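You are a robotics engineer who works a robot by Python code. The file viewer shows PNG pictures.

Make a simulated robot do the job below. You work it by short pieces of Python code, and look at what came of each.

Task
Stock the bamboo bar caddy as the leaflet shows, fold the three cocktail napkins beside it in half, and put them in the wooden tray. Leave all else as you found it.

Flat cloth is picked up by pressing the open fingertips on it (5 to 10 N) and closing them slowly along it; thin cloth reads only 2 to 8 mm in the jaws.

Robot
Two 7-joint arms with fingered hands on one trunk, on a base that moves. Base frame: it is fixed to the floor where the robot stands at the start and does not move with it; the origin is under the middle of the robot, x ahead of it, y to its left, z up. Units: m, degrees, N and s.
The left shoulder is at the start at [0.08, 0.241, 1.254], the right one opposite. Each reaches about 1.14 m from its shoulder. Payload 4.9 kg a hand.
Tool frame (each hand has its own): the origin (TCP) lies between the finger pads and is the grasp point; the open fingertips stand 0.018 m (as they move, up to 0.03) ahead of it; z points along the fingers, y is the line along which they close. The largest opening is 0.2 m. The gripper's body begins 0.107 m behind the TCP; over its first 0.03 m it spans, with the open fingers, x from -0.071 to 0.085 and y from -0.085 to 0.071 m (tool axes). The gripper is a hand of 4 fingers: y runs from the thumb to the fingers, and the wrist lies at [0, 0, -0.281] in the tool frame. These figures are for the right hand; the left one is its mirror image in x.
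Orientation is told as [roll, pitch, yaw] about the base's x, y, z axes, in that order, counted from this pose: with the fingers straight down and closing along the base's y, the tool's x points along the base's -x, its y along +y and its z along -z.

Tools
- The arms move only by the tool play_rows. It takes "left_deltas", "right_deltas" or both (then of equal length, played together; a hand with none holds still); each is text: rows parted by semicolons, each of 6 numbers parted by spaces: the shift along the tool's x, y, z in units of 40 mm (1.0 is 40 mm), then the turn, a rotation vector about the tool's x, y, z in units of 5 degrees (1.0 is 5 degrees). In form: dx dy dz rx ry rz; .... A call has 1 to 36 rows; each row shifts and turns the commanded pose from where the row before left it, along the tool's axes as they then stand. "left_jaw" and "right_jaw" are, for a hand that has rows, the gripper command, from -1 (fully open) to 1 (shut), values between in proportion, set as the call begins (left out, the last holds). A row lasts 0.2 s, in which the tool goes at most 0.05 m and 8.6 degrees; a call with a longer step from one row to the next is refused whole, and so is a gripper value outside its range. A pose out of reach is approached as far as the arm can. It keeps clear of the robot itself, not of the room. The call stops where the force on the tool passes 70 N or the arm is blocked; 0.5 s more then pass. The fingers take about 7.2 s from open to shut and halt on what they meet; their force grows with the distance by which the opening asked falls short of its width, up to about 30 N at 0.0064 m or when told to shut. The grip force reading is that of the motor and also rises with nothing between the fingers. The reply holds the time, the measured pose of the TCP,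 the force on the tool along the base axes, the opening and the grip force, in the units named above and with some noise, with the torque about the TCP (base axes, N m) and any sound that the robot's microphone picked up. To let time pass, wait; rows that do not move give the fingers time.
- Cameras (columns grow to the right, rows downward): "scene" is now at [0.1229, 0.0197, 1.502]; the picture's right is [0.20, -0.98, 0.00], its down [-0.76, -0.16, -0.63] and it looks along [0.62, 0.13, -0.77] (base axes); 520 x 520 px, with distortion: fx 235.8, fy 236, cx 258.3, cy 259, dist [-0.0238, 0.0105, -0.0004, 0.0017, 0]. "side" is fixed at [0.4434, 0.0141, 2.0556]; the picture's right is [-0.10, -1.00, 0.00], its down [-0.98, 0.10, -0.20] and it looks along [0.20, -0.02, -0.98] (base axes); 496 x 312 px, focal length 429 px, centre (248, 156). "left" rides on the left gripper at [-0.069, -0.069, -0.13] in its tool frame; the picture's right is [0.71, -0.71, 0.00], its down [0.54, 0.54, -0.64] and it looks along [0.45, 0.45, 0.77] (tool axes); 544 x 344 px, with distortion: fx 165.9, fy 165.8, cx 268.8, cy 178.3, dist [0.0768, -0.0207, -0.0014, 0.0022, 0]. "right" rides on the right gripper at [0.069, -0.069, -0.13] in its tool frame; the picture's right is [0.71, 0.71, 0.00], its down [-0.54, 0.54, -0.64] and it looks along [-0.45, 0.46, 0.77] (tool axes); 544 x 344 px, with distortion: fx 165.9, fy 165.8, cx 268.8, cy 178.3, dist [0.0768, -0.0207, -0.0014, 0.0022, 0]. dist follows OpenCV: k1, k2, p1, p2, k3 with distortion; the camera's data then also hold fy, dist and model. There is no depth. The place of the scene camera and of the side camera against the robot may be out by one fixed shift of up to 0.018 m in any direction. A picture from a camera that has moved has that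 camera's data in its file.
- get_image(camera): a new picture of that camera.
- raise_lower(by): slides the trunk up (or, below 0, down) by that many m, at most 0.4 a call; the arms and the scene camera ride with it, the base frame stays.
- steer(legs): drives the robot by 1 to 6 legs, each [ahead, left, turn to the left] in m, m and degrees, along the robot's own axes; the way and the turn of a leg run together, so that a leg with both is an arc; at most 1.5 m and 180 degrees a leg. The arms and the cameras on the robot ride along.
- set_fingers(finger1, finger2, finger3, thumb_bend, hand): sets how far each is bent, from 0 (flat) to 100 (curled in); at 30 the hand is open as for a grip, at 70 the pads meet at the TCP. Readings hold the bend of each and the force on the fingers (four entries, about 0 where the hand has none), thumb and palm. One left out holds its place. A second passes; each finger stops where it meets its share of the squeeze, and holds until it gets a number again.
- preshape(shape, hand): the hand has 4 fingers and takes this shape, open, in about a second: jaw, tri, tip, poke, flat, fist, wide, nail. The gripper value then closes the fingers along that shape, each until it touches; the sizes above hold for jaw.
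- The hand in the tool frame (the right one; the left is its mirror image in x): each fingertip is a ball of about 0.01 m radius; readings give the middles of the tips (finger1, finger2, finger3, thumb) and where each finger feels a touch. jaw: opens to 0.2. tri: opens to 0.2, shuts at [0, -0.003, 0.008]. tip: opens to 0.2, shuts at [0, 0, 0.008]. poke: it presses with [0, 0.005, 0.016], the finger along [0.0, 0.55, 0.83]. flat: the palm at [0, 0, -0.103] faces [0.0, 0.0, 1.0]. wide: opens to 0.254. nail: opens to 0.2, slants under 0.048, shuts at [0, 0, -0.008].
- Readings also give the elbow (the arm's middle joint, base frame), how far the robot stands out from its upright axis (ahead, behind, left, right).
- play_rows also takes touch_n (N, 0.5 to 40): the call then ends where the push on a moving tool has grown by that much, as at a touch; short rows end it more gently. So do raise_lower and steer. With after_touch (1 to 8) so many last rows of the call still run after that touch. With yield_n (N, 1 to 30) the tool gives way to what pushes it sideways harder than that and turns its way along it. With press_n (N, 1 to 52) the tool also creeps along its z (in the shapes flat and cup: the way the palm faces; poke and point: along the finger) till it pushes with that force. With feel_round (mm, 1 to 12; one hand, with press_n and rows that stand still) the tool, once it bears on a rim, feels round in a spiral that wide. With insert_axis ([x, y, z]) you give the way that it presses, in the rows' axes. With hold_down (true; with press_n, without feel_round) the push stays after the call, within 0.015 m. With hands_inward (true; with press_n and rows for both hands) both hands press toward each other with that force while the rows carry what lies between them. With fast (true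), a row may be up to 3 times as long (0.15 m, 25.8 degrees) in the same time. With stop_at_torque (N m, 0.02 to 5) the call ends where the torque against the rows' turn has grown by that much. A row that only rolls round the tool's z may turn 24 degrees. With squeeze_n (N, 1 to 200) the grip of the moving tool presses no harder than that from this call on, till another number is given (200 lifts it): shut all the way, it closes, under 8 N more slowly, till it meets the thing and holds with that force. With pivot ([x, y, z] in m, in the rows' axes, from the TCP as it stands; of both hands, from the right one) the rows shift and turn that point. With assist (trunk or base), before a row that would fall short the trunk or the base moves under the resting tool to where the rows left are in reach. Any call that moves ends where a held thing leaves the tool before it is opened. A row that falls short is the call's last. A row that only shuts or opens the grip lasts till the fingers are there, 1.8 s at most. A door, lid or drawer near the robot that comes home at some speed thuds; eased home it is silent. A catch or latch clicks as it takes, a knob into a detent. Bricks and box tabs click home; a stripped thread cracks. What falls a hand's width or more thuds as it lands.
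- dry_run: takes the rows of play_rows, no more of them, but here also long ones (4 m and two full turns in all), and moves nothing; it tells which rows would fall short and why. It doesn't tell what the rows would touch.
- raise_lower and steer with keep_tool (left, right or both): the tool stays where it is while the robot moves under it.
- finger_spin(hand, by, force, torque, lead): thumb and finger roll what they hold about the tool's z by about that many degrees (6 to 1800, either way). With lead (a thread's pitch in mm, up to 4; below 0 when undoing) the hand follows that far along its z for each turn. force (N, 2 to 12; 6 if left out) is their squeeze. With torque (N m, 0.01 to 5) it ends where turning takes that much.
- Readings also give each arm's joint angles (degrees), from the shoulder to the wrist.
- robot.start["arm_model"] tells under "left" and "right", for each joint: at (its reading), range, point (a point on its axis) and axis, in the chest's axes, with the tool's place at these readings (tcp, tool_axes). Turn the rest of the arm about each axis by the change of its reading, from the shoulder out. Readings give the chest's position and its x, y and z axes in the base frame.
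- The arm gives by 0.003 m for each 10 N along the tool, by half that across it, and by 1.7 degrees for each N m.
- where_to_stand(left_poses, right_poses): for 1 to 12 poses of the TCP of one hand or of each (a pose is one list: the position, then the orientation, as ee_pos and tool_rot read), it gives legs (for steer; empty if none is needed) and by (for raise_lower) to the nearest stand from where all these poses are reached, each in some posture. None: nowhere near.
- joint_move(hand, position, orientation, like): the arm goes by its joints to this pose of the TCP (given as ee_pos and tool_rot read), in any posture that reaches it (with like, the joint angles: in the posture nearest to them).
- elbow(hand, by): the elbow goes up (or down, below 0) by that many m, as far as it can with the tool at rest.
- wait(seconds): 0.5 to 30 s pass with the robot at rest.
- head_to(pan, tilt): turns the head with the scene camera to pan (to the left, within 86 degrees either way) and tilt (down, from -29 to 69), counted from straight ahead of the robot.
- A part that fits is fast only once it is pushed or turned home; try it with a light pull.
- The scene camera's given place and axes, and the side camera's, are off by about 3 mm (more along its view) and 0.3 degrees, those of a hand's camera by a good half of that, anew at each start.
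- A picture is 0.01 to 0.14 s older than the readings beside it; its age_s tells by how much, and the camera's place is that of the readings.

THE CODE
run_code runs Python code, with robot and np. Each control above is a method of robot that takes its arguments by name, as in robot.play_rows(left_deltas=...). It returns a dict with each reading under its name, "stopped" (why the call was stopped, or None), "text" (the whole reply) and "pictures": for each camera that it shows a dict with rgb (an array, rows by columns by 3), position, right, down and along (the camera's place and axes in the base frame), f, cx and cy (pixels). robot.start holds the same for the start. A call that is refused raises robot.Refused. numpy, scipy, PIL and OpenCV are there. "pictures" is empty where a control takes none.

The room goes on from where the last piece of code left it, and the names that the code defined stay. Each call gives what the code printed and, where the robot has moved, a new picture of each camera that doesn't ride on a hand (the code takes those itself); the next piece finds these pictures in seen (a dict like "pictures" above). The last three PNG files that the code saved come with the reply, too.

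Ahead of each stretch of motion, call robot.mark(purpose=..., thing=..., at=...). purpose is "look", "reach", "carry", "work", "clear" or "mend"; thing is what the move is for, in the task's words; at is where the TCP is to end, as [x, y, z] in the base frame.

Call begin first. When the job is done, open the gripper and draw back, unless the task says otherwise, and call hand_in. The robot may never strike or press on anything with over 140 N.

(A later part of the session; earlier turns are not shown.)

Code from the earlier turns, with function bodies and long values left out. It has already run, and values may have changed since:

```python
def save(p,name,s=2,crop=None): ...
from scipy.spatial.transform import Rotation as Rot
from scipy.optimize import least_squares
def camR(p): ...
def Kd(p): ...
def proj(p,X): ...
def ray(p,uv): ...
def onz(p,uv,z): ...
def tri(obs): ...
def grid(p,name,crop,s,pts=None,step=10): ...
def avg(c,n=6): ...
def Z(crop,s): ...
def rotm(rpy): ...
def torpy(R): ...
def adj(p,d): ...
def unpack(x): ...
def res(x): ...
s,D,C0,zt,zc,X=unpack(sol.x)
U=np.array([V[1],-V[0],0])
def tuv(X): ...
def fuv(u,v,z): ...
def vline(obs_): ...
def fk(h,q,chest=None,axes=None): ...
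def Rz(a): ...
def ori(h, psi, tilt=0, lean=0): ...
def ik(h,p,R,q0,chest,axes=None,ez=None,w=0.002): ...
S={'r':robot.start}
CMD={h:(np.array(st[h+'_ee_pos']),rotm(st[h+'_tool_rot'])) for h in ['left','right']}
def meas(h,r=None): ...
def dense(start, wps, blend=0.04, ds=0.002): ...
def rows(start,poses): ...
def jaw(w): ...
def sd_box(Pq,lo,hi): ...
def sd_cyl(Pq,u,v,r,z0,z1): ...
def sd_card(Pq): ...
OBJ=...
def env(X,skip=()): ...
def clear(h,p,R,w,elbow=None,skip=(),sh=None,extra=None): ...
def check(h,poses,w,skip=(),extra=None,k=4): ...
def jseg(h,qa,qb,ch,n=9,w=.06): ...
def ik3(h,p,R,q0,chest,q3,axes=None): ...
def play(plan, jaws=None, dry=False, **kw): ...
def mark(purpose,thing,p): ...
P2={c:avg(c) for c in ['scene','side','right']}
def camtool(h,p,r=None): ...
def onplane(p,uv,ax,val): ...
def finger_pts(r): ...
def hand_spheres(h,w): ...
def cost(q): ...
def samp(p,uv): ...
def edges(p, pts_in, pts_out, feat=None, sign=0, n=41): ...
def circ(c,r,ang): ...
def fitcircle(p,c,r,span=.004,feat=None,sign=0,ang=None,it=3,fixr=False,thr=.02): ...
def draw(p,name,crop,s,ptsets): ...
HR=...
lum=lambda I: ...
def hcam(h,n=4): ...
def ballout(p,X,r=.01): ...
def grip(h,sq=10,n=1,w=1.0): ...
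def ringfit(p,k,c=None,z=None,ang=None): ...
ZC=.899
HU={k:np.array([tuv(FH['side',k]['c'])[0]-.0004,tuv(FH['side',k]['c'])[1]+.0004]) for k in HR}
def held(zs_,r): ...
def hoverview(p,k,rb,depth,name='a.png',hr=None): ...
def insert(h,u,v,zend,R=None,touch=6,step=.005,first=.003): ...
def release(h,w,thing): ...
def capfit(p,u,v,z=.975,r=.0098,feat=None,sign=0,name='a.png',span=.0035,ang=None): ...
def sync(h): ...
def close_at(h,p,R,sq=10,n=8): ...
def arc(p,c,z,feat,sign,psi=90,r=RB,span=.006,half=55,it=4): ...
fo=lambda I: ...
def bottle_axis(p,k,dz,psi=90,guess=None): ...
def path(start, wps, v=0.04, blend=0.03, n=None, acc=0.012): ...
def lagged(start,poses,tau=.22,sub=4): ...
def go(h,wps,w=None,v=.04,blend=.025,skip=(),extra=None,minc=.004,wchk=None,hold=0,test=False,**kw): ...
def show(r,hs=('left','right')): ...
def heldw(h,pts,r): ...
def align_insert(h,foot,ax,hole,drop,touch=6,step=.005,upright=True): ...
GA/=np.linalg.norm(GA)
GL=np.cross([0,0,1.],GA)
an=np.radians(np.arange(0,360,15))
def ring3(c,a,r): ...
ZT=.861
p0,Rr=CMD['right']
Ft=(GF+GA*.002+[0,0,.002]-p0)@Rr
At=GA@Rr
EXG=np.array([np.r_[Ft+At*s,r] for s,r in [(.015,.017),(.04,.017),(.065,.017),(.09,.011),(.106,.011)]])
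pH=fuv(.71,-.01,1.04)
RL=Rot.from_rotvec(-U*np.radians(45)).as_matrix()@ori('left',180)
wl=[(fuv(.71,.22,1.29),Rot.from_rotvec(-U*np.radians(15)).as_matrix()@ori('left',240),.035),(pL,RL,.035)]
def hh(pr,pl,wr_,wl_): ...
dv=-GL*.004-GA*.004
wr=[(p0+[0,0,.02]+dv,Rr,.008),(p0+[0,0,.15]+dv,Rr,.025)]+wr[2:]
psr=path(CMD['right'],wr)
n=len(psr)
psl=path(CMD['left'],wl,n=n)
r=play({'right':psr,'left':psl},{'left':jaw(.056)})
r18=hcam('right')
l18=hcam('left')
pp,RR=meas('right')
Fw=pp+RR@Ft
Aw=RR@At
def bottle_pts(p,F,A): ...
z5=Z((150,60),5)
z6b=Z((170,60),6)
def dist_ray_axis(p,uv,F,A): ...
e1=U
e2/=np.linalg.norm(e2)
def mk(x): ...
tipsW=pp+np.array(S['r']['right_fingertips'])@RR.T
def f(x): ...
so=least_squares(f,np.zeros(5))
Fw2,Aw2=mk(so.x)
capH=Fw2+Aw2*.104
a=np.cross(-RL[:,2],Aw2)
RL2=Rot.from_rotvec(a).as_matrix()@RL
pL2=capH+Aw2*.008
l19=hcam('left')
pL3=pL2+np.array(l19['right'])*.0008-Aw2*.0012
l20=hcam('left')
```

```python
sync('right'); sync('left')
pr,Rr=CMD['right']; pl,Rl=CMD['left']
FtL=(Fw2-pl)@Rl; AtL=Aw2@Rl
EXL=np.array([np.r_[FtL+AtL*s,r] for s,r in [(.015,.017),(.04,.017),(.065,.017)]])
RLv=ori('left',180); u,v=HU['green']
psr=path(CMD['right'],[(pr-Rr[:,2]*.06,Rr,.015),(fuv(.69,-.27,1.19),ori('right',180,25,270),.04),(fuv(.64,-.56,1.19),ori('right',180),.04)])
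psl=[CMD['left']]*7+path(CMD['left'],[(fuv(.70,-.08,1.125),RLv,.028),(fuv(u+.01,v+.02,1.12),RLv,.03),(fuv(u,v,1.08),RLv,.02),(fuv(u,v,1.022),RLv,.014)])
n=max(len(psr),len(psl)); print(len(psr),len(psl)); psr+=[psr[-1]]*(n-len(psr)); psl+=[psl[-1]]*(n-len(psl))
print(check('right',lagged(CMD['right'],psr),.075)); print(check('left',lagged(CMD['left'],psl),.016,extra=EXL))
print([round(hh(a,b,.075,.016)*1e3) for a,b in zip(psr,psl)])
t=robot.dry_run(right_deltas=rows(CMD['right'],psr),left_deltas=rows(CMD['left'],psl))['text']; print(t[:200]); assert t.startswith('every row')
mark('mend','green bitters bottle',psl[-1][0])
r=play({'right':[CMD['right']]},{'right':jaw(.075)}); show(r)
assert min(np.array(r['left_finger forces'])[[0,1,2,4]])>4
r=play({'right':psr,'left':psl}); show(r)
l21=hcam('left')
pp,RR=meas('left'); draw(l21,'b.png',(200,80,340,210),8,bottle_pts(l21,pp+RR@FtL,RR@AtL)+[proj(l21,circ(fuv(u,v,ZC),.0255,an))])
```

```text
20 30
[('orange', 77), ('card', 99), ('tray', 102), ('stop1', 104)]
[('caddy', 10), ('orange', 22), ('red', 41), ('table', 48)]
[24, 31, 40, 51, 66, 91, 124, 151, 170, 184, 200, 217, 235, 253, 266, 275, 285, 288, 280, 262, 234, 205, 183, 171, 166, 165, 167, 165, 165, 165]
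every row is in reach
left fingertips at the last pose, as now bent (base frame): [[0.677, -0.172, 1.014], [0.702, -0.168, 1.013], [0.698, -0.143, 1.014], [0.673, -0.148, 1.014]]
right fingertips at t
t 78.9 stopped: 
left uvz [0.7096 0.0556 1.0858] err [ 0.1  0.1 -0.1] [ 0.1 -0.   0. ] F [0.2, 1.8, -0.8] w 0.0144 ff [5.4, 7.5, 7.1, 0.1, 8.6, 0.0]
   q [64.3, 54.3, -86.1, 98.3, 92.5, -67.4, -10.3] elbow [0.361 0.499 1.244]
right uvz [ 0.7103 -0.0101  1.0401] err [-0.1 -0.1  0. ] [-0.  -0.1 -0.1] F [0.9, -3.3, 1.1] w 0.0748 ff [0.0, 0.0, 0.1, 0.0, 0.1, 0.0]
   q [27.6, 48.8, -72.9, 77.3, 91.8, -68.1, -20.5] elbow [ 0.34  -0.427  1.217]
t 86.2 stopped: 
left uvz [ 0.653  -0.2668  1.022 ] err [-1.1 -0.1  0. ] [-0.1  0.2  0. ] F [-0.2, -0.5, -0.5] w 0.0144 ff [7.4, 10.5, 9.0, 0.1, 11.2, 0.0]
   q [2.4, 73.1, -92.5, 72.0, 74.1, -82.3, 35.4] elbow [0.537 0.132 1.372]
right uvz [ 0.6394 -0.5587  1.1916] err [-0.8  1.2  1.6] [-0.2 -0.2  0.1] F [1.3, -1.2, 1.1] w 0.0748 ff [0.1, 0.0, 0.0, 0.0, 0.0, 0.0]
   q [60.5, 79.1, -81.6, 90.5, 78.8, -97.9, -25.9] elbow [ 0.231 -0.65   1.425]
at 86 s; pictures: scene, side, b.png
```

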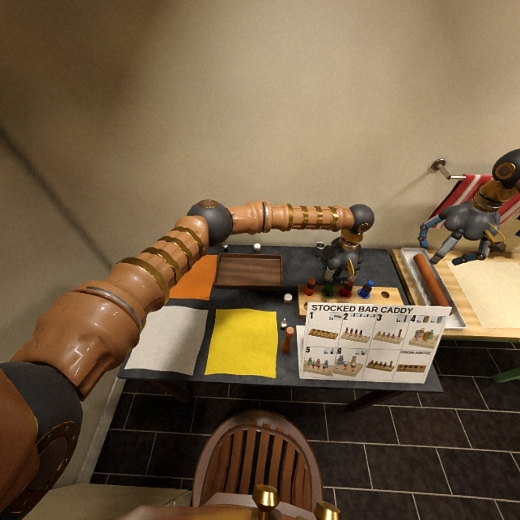

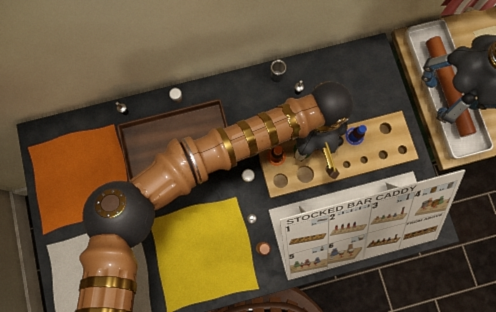

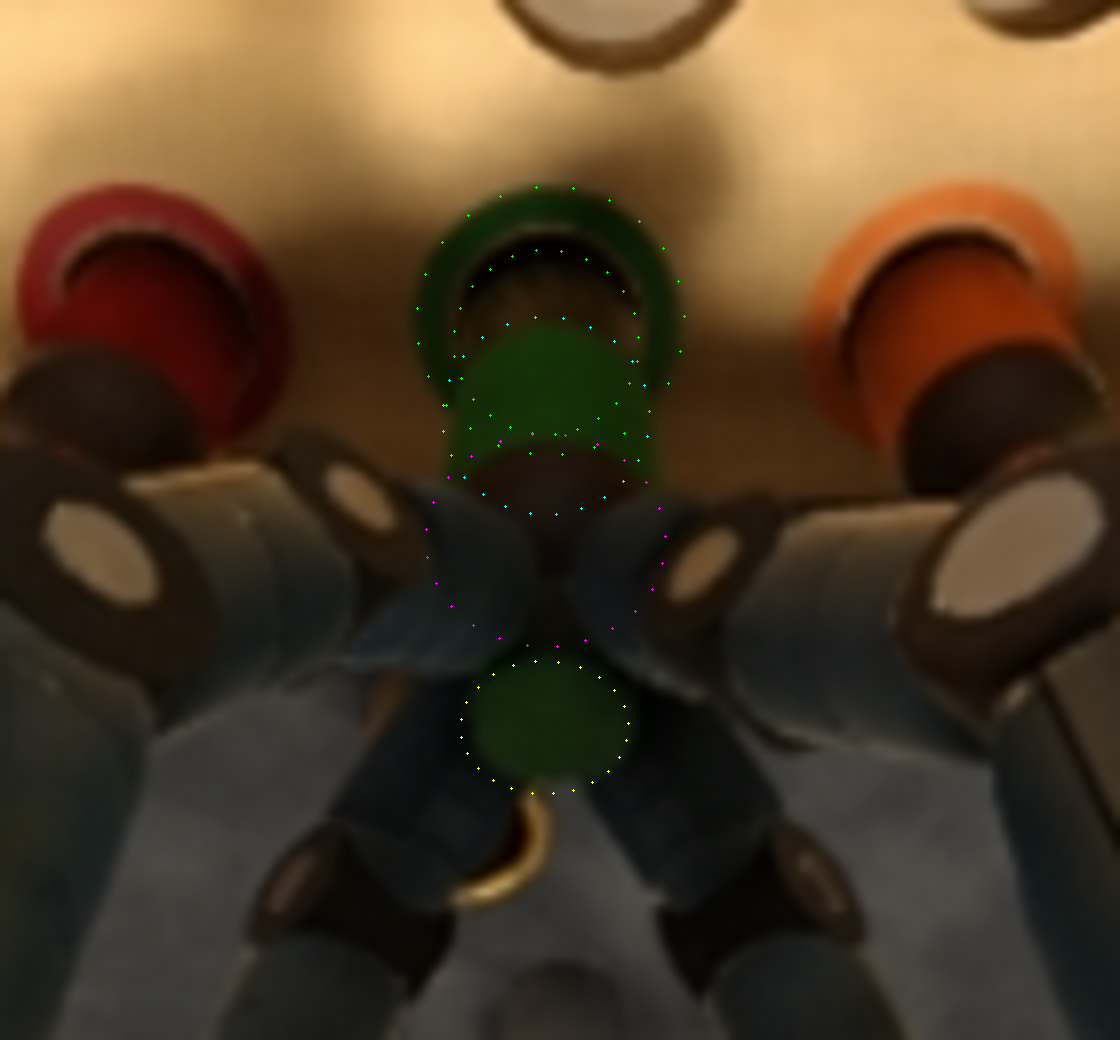

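```python
pp,RR=meas('left'); tc=pp+RR@l21['tips'].mean(0); print('tips mid',tuv(tc))
lb=dict(l21); lb['rgb']=np.clip(l21['rgb'].astype(float)*2.5,0,255).astype(np.uint8)
for dz in [.047,.049,.051]:
    foot,ax=bottle_axis(lb,'green',dz,psi=180)
for k in ['green','red','orange']:
    f=fitcircle(lb if k=='green' else l21,fuv(*HU[k],ZC),.0255,.004,feat={'green':lambda I:I[...,0],'red':lambda I:I[...,1],'orange':lambda I:I[...,1]+I[...,2]}[k],sign=1,ang=np.arange(120,260,5),fixr=True); print(k,tuv(f['c']),f['r'],f['n'])
foot,ax=bottle_axis(lb,'green',.049,psi=180)
```

```text
tips mid [ 0.653  -0.2668  1.0141]
[[ 0.6548 -0.2666  1.022 ]
 [ 0.6545 -0.2666  0.9785]
 [ 0.6552 -0.2667  0.935 ]] 
slope deg [-0.272   0.0811] foot [ 0.6552 -0.2667  0.908 ]
[[ 0.6532 -0.2666  1.024 ]
 [ 0.6536 -0.2666  0.9805]
 [ 0.6544 -0.2667  0.937 ]] 
slope deg [-0.7924  0.0828] foot [ 0.6547 -0.2668  0.91  ]
[[ 0.6517 -0.2666  1.026 ]
 [ 0.6526 -0.2666  0.9825]
 [ 0.6537 -0.2668  0.939 ]] 
slope deg [-1.314   0.0807] foot [ 0.6543 -0.2668  0.912 ]
green [ 0.6544 -0.2674  0.899 ] 0.0255 28
red [ 0.6543 -0.3418  0.899 ] 0.0255 28
orange [ 0.6542 -0.1931  0.899 ] 0.0255 28
[[ 0.6532 -0.2666  1.024 ]
 [ 0.6536 -0.2666  0.9805]
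 [ 0.6544 -0.2667  0.937 ]] 
slope deg [-0.7924  0.0828] foot [ 0.6547 -0.2668  0.91  ]
at 86 s; pictures: a.png
```

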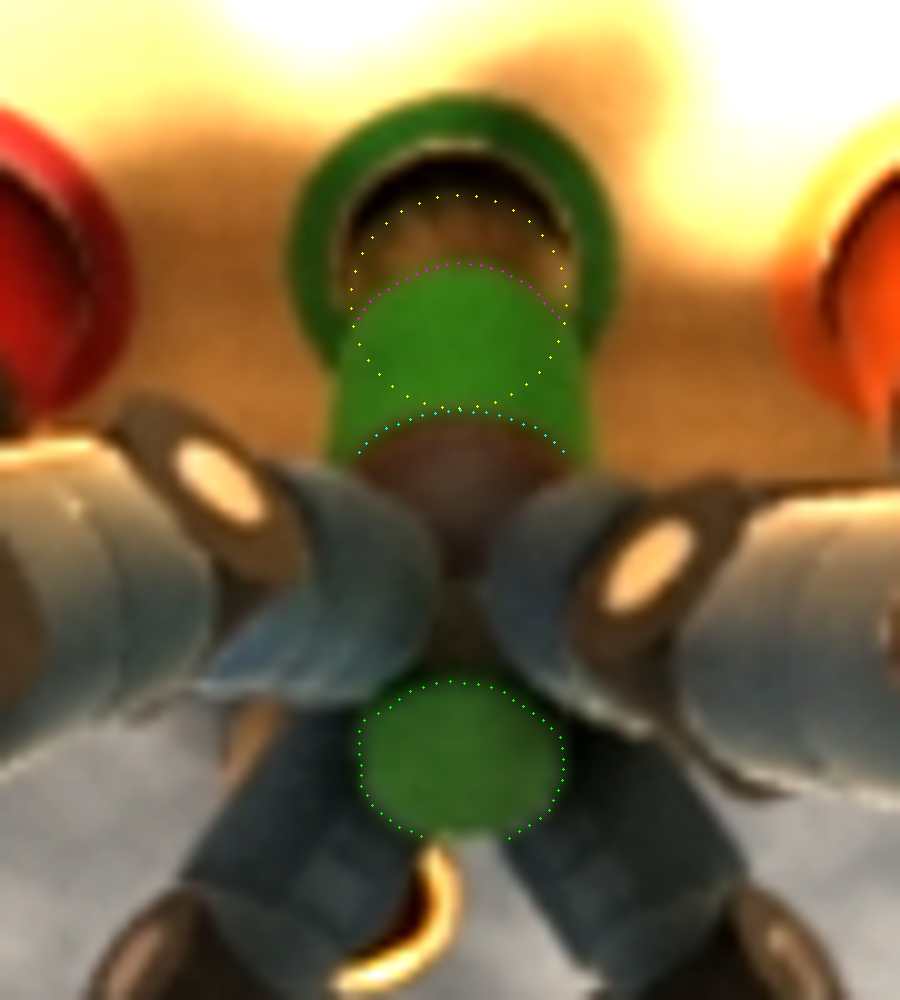

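```python
mark('mend','green bitters bottle',fuv(.6544,-.2674,.984))
r=align_insert('left',foot,ax,(.6544,-.2673),.046)
l22=hcam('left'); save(l22,'a.png',2.5)
# muddler and pourer in earlier pictures
grid(r2c:=P2['right'],'b.png',(10,80,130,190),10)
```

```text
t 89.1 stopped: stopped in row 12 (left hand): the force on the tool changed by as much as was asked; the 
left uvz [ 0.6535 -0.2679  0.9838] err [0. 0. 0.] [0. 0. 0.] F [-0.2, -0.1, 1.3] w 0.0146 ff [8.2, 10.5, 9.2, 0.1, 12.0, 0.0]
   q [0.9, 70.8, -93.5, 67.6, 73.9, -79.8, 33.0] elbow [0.529 0.123 1.354]
went down 0.038213544852873316 foot z 0.8717864551471267
at 89 s; pictures: scene, side, a.png, b.png
```

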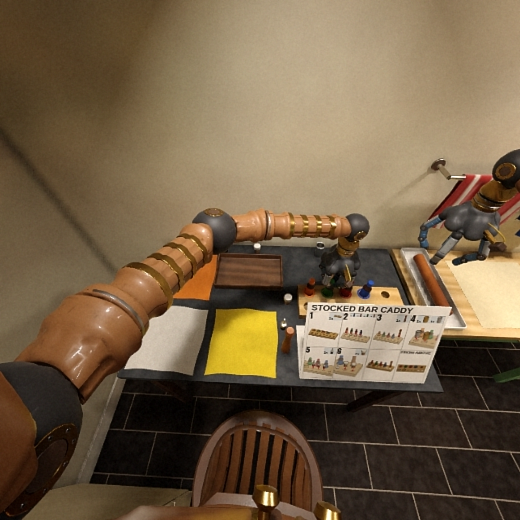

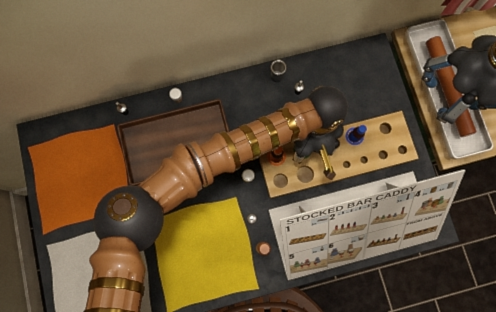

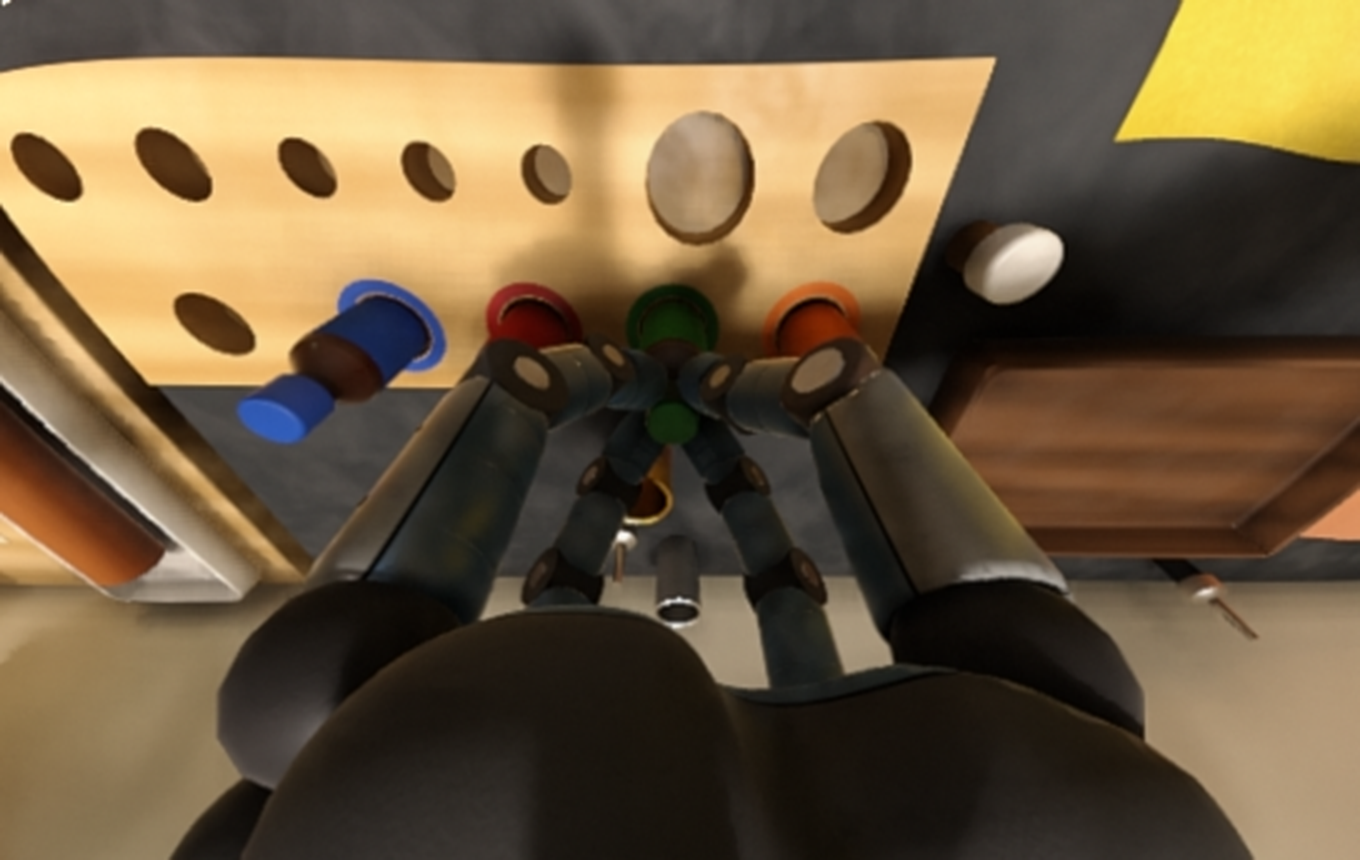

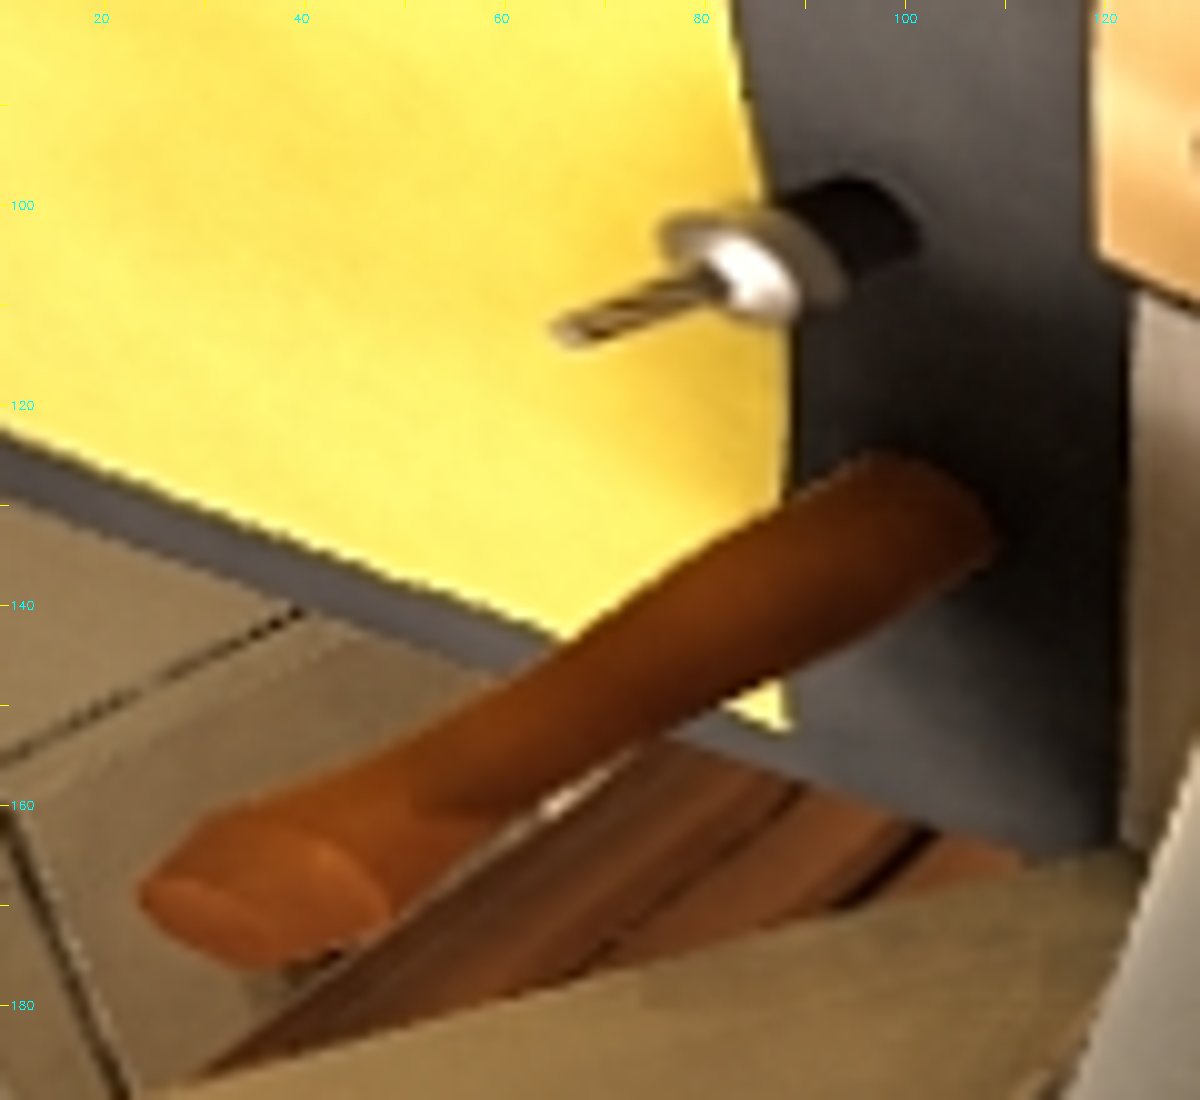

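```python
for k in ['steel','brass','p1','p2','p3','s1','s2','mud']:
    f=fitcircle(l22,fuv(*HU[k],ZC),HR[k],.003,feat=lum,sign=1); print(k,HU[k],tuv(f['c'])[:2],round(f['r'],4),f['n'])
def profile(p,c,zs_,feat=None,r0=.014,span=.009):
    out=[]
    for z in zs_:
        X=np.r_[c[:2],z]; d=X-np.array(p['position']); n=np.cross(d,[0,0,1.]); n/=np.linalg.norm(n); rr=[]
        for sg in [1,-1]:
            a=proj(p,X+sg*n*(r0-span)); b=proj(p,X+sg*n*(r0+span)); e,s_=edges(p,a[None],b[None],feat,-1 if feat else 0)
            dd=ray(p,e[0]); m=np.cross(dd,[0,0,1.]); m/=np.linalg.norm(m); rr.append((X-np.array(p['position']))@m*-sg if s_[0]>0 else np.nan)
        out.append([z,*np.abs(rr),np.mean(np.abs(rr))])
    return np.array(out)
sc=dict(C0['scene']); cM=fuv(.4278,-.0911,0)
print(profile(P2['right'],fuv(.4275,-.087,0),np.arange(.865,1.04,.01),feat=lambda I:(I[...,0]-I[...,1]*1.2)/(I.sum(1)+.05)))
print(profile(sc,cM,np.arange(.865,1.04,.01),feat=lambda I:(I[...,0]-I[...,2])))
```

```text
steel [ 0.5874 -0.1847] [ 0.5871 -0.1866] 0.0197 48
brass [ 0.5868 -0.2546] [ 0.5871 -0.2558] 0.0236 48
p1 [ 0.584  -0.3215] [ 0.5843 -0.3217] 0.0104 48
p2 [ 0.5837 -0.3712] [ 0.5843 -0.371 ] 0.0103 48
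p3 [ 0.5837 -0.4212] [ 0.5843 -0.4203] 0.0102 48
s1 [ 0.5837 -0.4763] [ 0.5844 -0.4744] 0.0127 48
s2 [ 0.5835 -0.5322] [ 0.5844 -0.5294] 0.0126 48
mud [ 0.6534 -0.5063] [ 0.6533 -0.5042] 0.0165 48
[[0.865  0.0164 0.0095 0.013 ]
 [0.875  0.0169 0.0099 0.0134]
 [0.885  0.0208 0.0104 0.0156]
 [0.895  0.0167 0.0112 0.014 ]
 [0.905  0.0175 0.0113 0.0144]
 [0.915  0.0167 0.0103 0.0135]
 [0.925  0.0158 0.0098 0.0128]
 [0.935  0.0148 0.0086 0.0117]
 [0.945  0.014  0.0084 0.0112]
 [0.955  0.0128 0.0078 0.0103]
 [0.965  0.0122 0.0066 0.0094]
 [0.975  0.0121 0.0071 0.0096]
 [0.985  0.0118 0.0069 0.0093]
 [0.995  0.012  0.0079 0.01  ]
 [1.005  0.0131 0.0089 0.011 ]
 [1.015  0.0144 0.0101 0.0122]
 [1.025  0.0161 0.0107 0.0134]
 [1.035  0.0136 0.0121 0.0129]]
[[0.865  0.0138 0.0158 0.0148]
 [0.875  0.014  0.0161 0.015 ]
 [0.885  0.0142 0.0164 0.0153]
 [0.895  0.0145 0.0164 0.0155]
 [0.905  0.0148 0.0164 0.0156]
 [0.915  0.0136 0.0159 0.0148]
 [0.925  0.0131 0.0151 0.0141]
 [0.935  0.0125 0.014  0.0133]
 [0.945  0.0117 0.0133 0.0125]
 [0.955  0.0113 0.0123 0.0118]
 [0.965  0.0112 0.0116 0.0114]
 [0.975  0.0109 0.0114 0.0111]
 [0.985  0.0105 0.011  0.0108]
 [0.995  0.0107 0.0108 0.0108]
 [1.005  0.0117 0.012  0.0119]
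 [1.015  0.0133 0.0137 0.0135]
 [1.025  0.014  0.0136 0.0138]
 [1.035  0.0129 0.0121 0.0125]]
at 89 s; pictures: none, as the robot has not moved
```

```python
OBJ['green']=[*HU['green'],.016,.986]
OBJ['mud']=[.4272,-.0912,.0155,.93]; OBJ['mudt']=[.4272,-.0912,.014,1.04]
ch=np.array(S['r']['chest position'])
res_=[]
for tilt in [0,8,12,16]:
  for lean in ([60,75,90,110] if tilt else [0]):
    for psi in range(90,271,15):
        R=ori('right',psi,tilt,lean); p=fuv(.4272,-.0912,.988)-R[:,2]*.008
        c=check('right',[(p+[0,0,d],R) for d in np.arange(0,.16,.01)],.052,skip=['mud','mudt'],k=2)
        res_.append((c[0][1],tilt,lean,psi,c))
for t in [0,8,12,16]:
    print([x[:4] for x in sorted(res_,key=lambda x:-x[0]) if x[1]==t][:6])
```

```text
[(-8, 0, 0, 105), (-8, 0, 0, 195), (-15, 0, 0, 120), (-15, 0, 0, 135), (-15, 0, 0, 210), (-15, 0, 0, 225)]
[(-4, 8, 60, 105), (-4, 8, 60, 195), (-4, 8, 75, 105), (-4, 8, 75, 195), (-4, 8, 90, 105), (-4, 8, 90, 195)]
[(-2, 12, 75, 105), (-2, 12, 75, 195), (-2, 12, 90, 105), (-2, 12, 90, 195), (-2, 12, 110, 105), (-2, 12, 110, 195)]
[(0, 16, 75, 105), (0, 16, 75, 195), (0, 16, 90, 105), (0, 16, 90, 195), (-1, 16, 60, 105), (-1, 16, 60, 195)]
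at 89 s; pictures: none, as the robot has not moved
```

```python
for k in ['mud','mudt']: del OBJ[k]
MU=(.4272,-.0912)
def mud_sd(X):
    q=tuv(X); r=np.interp(q[:,2],[.861,.905,.965,.995,1.022,1.039],[.015,.0156,.0108,.0108,.0142,.012])
    a=np.c_[np.hypot(q[:,0]-MU[0],q[:,1]-MU[1])-r,q[:,2]-1.039]; return np.linalg.norm(np.maximum(a,0),axis=1)+np.minimum(a.max(1),0)
res_=[]
for w in [.05]:
 sp=hand_spheres('right',w); sp2=hand_spheres('right',.018)
 for zg in [.988,1.0,1.022]:
  for tilt in [10,16,22,28]:
   for lean in [60,90,120]:
    for psi in range(150,240,10):
        R=ori('right',psi,tilt,lean); p=fuv(*MU,zg)-R[:,2]*.008; X=p+sp[:,:3]@R.T
        for nm,d in [('z',fuv(0,0,1)),('tool',-R[:,2]),('v25',fuv(0,.42,.9)),('v45',fuv(0,.7,.7)),('uv',fuv(.25,.35,.9)),('v70',fuv(0,.94,.34)),('v',fuv(0,1,0))]:
            XX=(X[None]+np.arange(0,.12,.006)[:,None,None]*d).reshape(-1,3); rr=np.tile(sp[:,3],20)
            c1=(sd_card(tuv(XX))-rr).min(); c2=(mud_sd(XX)-rr).min()
            res_.append((round(min(c1,c2)*1e3,1),round(c1*1e3,1),round(c2*1e3,1),zg,tilt,lean,psi,nm))
for zg in [.988,1.0,1.022]:
  for t in [10,16,22,28]:
    print([tuple(map(lambda y: y if isinstance(y,str) else float(y),x)) for x in sorted(res_,key=lambda x:-x[0]) if x[4]==t and x[3]==zg][:2])
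```

```text
[(4.0, 4.3, 4.0, 0.988, 10.0, 90.0, 180.0, 'v'), (3.3, 4.3, 3.3, 0.988, 10.0, 90.0, 180.0, 'v70')]
[(5.0, 8.8, 5.0, 0.988, 16.0, 90.0, 180.0, 'tool'), (3.9, 8.8, 3.9, 0.988, 16.0, 90.0, 180.0, 'v')]
[(5.8, 5.8, 9.2, 0.988, 22.0, 90.0, 190.0, 'z'), (4.8, 4.8, 8.4, 0.988, 22.0, 60.0, 190.0, 'z')]
[(9.0, 10.0, 9.0, 0.988, 28.0, 90.0, 180.0, 'z'), (8.0, 8.0, 8.2, 0.988, 28.0, 90.0, 190.0, 'z')]
[(3.8, 3.8, 3.8, 1.0, 10.0, 60.0, 180.0, 'v25'), (3.7, 3.7, 7.8, 1.0, 10.0, 90.0, 190.0, 'tool')]
[(5.9, 5.9, 6.5, 1.0, 16.0, 90.0, 180.0, 'tool'), (5.5, 5.5, 9.9, 1.0, 16.0, 90.0, 190.0, 'z')]
[(7.5, 7.5, 9.2, 1.0, 22.0, 90.0, 190.0, 'z'), (7.1, 7.1, 8.4, 1.0, 22.0, 60.0, 190.0, 'z')]
[(9.0, 10.0, 9.0, 1.0, 28.0, 90.0, 180.0, 'z'), (8.2, 9.0, 8.2, 1.0, 28.0, 90.0, 190.0, 'z')]
[(7.4, 9.1, 7.4, 1.022, 10.0, 60.0, 190.0, 'v25'), (7.1, 7.1, 7.3, 1.022, 10.0, 90.0, 190.0, 'v25')]
[(9.6, 10.5, 9.6, 1.022, 16.0, 90.0, 190.0, 'tool'), (8.8, 10.8, 8.8, 1.022, 16.0, 60.0, 190.0, 'tool')]
[(9.3, 12.2, 9.3, 1.022, 22.0, 90.0, 190.0, 'z'), (8.7, 10.0, 8.7, 1.022, 22.0, 120.0, 190.0, 'z')]
[(8.9, 10.0, 8.9, 1.022, 28.0, 90.0, 180.0, 'z'), (8.7, 12.4, 8.7, 1.022, 28.0, 90.0, 180.0, 'v25')]
at 89 s; pictures: none, as the robot has not moved
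```

```python
sp=hand_spheres('right',.05); res_=[]
for tilt in [15,18]:
  for lean in [70,90]:
    for psi in [180,184,188,192]:
        R=ori('right',psi,tilt,lean); p=fuv(*MU,1.012)-R[:,2]*.008; X=p+sp[:,:3]@R.T
        for du in [0,.1]:
          for dv in [.1,.2,.3]:
            d=fuv(du,dv,1); d/=np.linalg.norm(d)
            XX=(X[None]+np.arange(0,.15,.005)[:,None,None]*d).reshape(-1,3); rr=np.tile(sp[:,3],30)
            c1=(sd_card(tuv(XX))-rr).min(); c2=(mud_sd(XX)-rr).min()
            res_.append((round(min(c1,c2)*1e3,1),round(c1*1e3,1),round(c2*1e3,1),tilt,lean,psi,du,dv))
b=sorted(res_,key=lambda x:-x[0]); print(b[:4]); _,_,_,tilt,lean,psi,du,dv=b[0]
Rm=ori('right',psi,tilt,lean); gm=fuv(*MU,1.012)-Rm[:,2]*.008; dm=fuv(du,dv,1); dm/=np.linalg.norm(dm)
release('left',.05,'green bitters bottle'); sync('left'); sync('right')
pl,Rl=CMD['left']
psl=path(CMD['left'],[(pl+[0,0,.075],Rl,.02),(fuv(.76,.22,1.10),ori('left',180,10,180),.045)])
psr=[CMD['right']]*7+path(CMD['right'],[(fuv(.47,-.14,1.21),Rm,.04),(gm+dm*.16,Rm,.025),(gm+dm*.085,Rm,.02)])
n=max(len(psr),len(psl)); print(len(psr),len(psl)); psr+=[psr[-1]]*(n-len(psr)); psl+=[psl[-1]]*(n-len(psl))
OBJ['mud']=[*MU,.0145,1.039]
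print(check('right',lagged(CMD['right'],psr),.06)); print(check('left',lagged(CMD['left'],psl),.05))
print([round(hh(a,b,.06,.05)*1e3) for a,b in zip(psr,psl)])
t=robot.dry_run(right_deltas=rows(CMD['right'],psr),left_deltas=rows(CMD['left'],psl))['text']; print(t[:200])
```

```text
[(np.float64(9.4), np.float64(9.4), np.float64(9.8), 18, 90, 188, 0, 0.1), (np.float64(9.3), np.float64(9.6), np.float64(9.3), 18, 70, 188, 0, 0.1), (np.float64(9.2), np.float64(9.4), np.float64(9.2), 18, 90, 188, 0.1, 0.1), (np.float64(9.0), np.float64(9.4), np.float64(9.0), 18, 90, 188, 0, 0.2)]
released 0.0486 [0.0, 0.0, 0.0, 0.1, 0.1, 0.0] [-0.1, -0.3, 1.3]
28 18
[('card', 16), ('mud', 47), ('p1', 143), ('towel', 144)]
[('green', 8), ('red', 25), ('orange', 27), ('card', 43)]
[165, 163, 163, 168, 182, 211, 250, 277, 294, 303, 309, 317, 325, 335, 344, 341, 329, 309, 282, 265, 255, 249, 243, 240, 239, 238, 239, 239]
every row is in reach
left fingertips at the last pose, as now bent (base frame): [[0.698, 0.313, 1.087], [0.745, 0.32, 1.095], [0.737, 0.368, 1.095], [0.69, 0.361, 1.087]]
right fingertips at the las
at 90 s; pictures: scene, side
```

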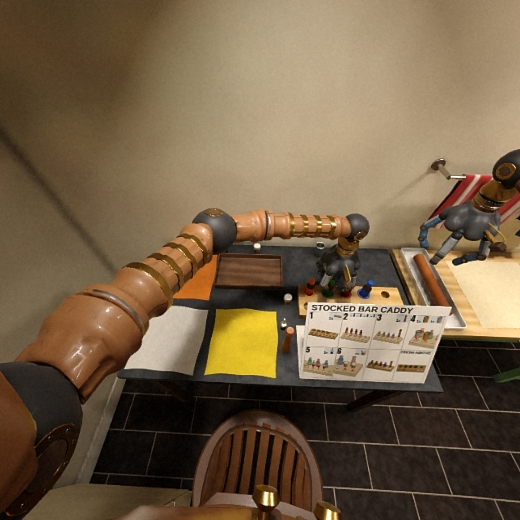

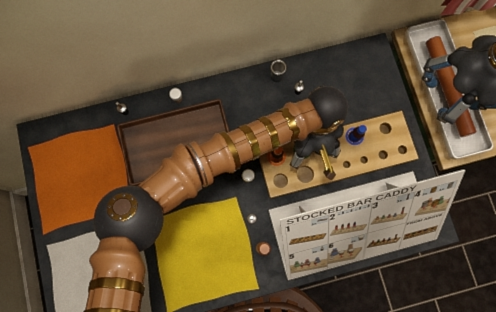

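```python
mark('reach','muddler',gm)
r=play({'right':psr,'left':psl},{'right':jaw(.05)}); show(r)
r23=hcam('right')
def mud_pts(p,F,A): return [proj(p,ring3(F+A*s,A,r)) for s,r in [(0,.0148),(.044,.0155),(.163,.014),(.178,.0115)]]
cardpts=np.array([fuv(.329+(.4795-.329)*t,-.135,.864+(1.127-.864)*t) for t in np.linspace(0,1,40)])
draw(r23,'a.png',(100,0,444,250),4,mud_pts(r23,fuv(*MU,ZT),np.array([0,0,1.]))+[proj(r23,cardpts)])
```

```text
t 97.1 stopped: 
left uvz [0.7617 0.2202 1.0984] err [ 1.7  0.5 -1.6] [-0.1  0.   0.1] F [-2.5, 0.8, 1.1] w 0.0488 ff [0.1, 0.0, 0.0, 0.1, 0.0, 0.1]
   q [58.5, 80.8, -98.0, 102.9, 70.6, -78.5, 11.0] elbow [0.437 0.531 1.427]
right uvz [ 0.4264 -0.0809  1.1041] err [-0.7 -0.8 -0.1] [ 0.  -0.1 -0. ] F [1.1, 0.1, 2.4] w 0.0496 ff [0.0, 0.0, 0.1, 0.0, 0.0, 0.0]
   q [14.1, 89.0, -108.1, 124.3, 82.3, -93.4, 49.1] elbow [ 0.466 -0.392  1.483]
at 97 s; pictures: scene, side, a.png
```

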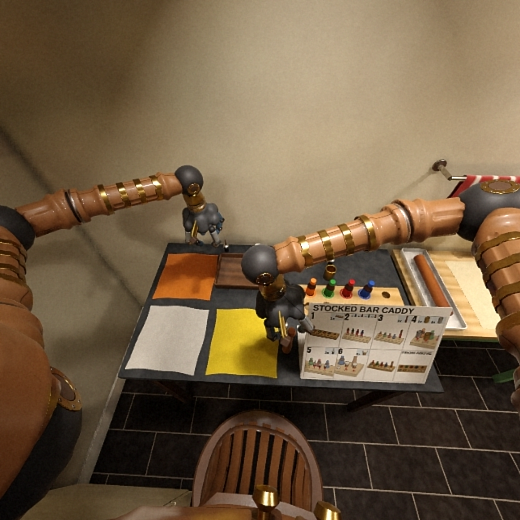

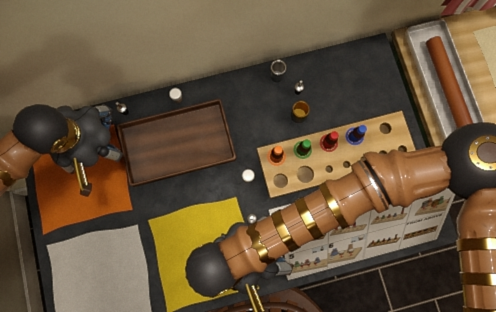

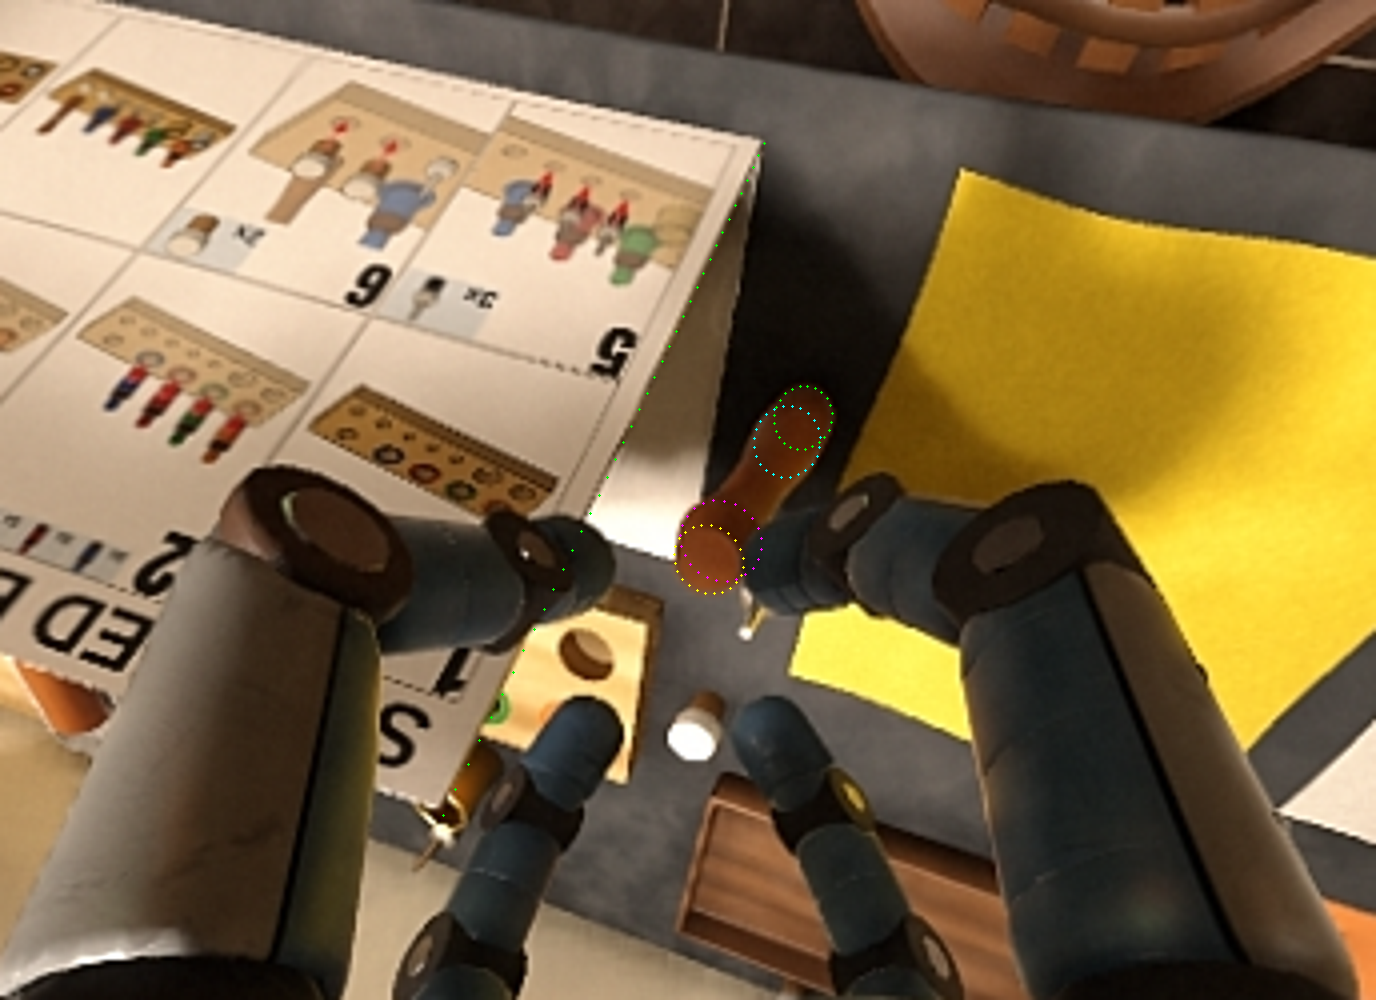

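```python
go('right',[(gm,Rm,.011)],skip=['mud'],wchk=.05)
r24=hcam('right')
f=fitcircle(r24,fuv(*MU,1.039),.0115,.003,feat=lambda I:I[...,0],sign=-1); print(tuv(f['c']),f['r'],f['n'])
draw(r24,'a.png',(220,90,350,210),8,mud_pts(r24,fuv(*MU,ZT),np.array([0,0,1.]))+[f['px']])
```

```text
8 rows; clearance [('card', 9), ('p1', 69), ('table', 132), ('easel', 142), ('caddy', 146)]
t 99.2 stopped: 
right uvz [ 0.4274 -0.0876  1.0192] err [-0.   1.2 -0.4] [ 0.1 -0.1 -0. ] F [-0.2, -0.8, 3.1] w 0.0496 ff [0.0, 0.0, 0.1, 0.1, 0.0, 0.0]
   q [13.5, 83.5, -115.9, 119.9, 74.0, -89.2, 48.3] elbow [ 0.462 -0.388  1.433]
[ 0.4288 -0.0915  1.039 ] 0.011284585427836094 48
at 99 s; pictures: scene, side, a.png
```

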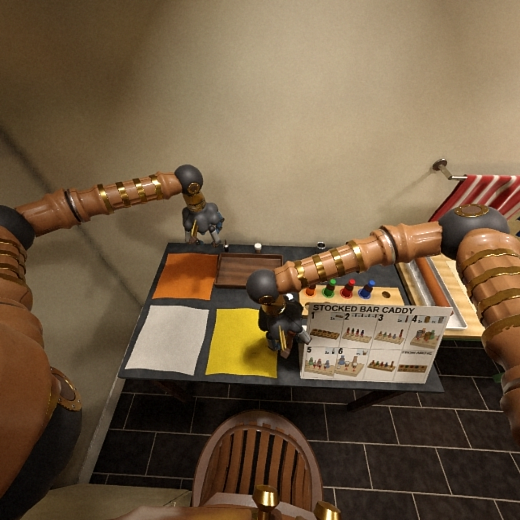

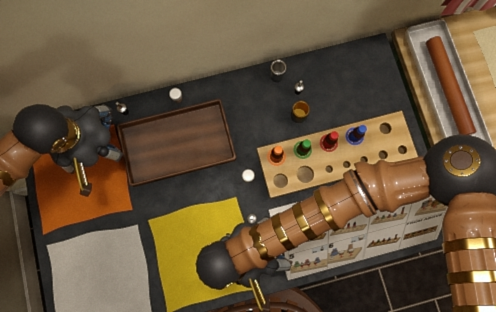

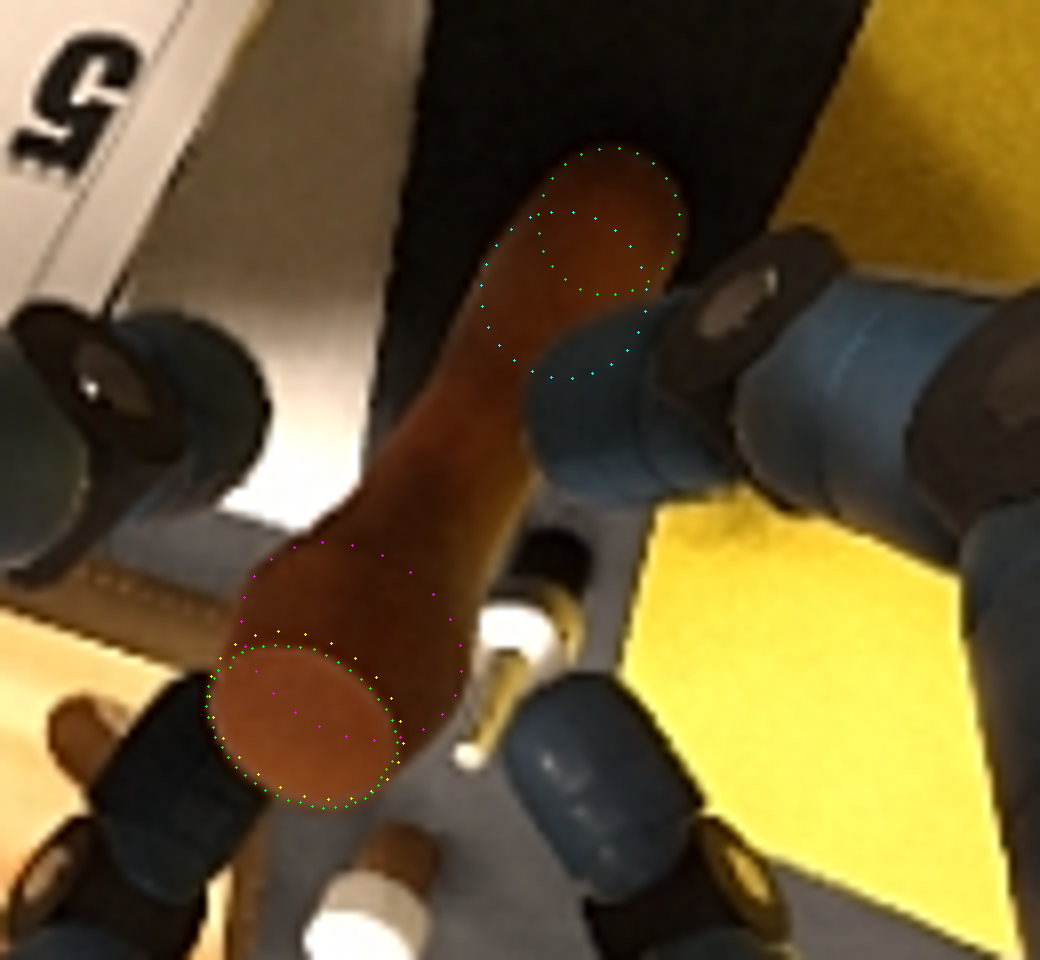

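```python
MU=(.4279,-.0914); gm=fuv(*MU,1.012)-Rm[:,2]*.008
close_at('right',gm,Rm,sq=12,n=7); zp=meas('right')[0][2]; r25=hcam('right')
assert min(np.array(S['r']['right_finger forces'])[[0,1,2,4]])>3
EX=heldw('right',[fuv(*MU,z) for z in [.876,.9,.93,.96,.99]],.0155)
off=gm-fuv(*MU,0); u,v=HU['mud']; del OBJ['mud']
mark('carry','muddler',fuv(u,v,.011)+off)
go('right',[(gm+fuv(0,.02,.03),Rm,.012),(gm+fuv(0.01,.045,.125),Rm,.025),(fuv(.585,-.08,.125)+off,Rm,.035),(fuv(.59,-.45,.115)+off,Rm,.04),(fuv(u,v,.09)+off,Rm,.025),(fuv(u,v,.05)+off,Rm,.012)],skip=['table'],extra=EX)
r26=hcam('right'); dz=r26['tcp'][0][2]-zp
draw(r26,'a.png',(220,80,350,210),8,mud_pts(r26,fuv(u,v,ZT+dz),np.array([0,0,1.]))+[proj(r26,circ(fuv(u,v,.898),.0165,an))])
```

```text
t 100.9 stopped: 
right uvz [ 0.4279 -0.0895  1.0196] err [ 0.1 -0.5 -0. ] [-0.2  0.2 -0.1] F [1.3, -1.1, 2.0] w 0.0218 ff [10.6, 9.8, 10.3, 0.0, 8.8, 0.0]
   q [13.9, 83.8, -116.2, 120.1, 73.9, -88.4, 48.0] elbow [ 0.462 -0.391  1.437]
29 rows; clearance [('caddy', 12), ('card', 15), ('blue', 29), ('easel', 29), ('red', 34)]
t 107.9 stopped: 
right uvz [ 0.6536 -0.5032  1.0701] err [0.1 0.7 0.5] [-0.1 -0.2  0. ] F [0.9, -1.3, 3.5] w 0.0218 ff [12.0, 12.3, 9.8, 0.1, 8.6, 0.0]
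   q [48.1, 91.3, -112.4, 93.7, 74.8, -78.5, -12.4] elbow [ 0.314 -0.607  1.498]
at 108 s; pictures: scene, side, a.png
```

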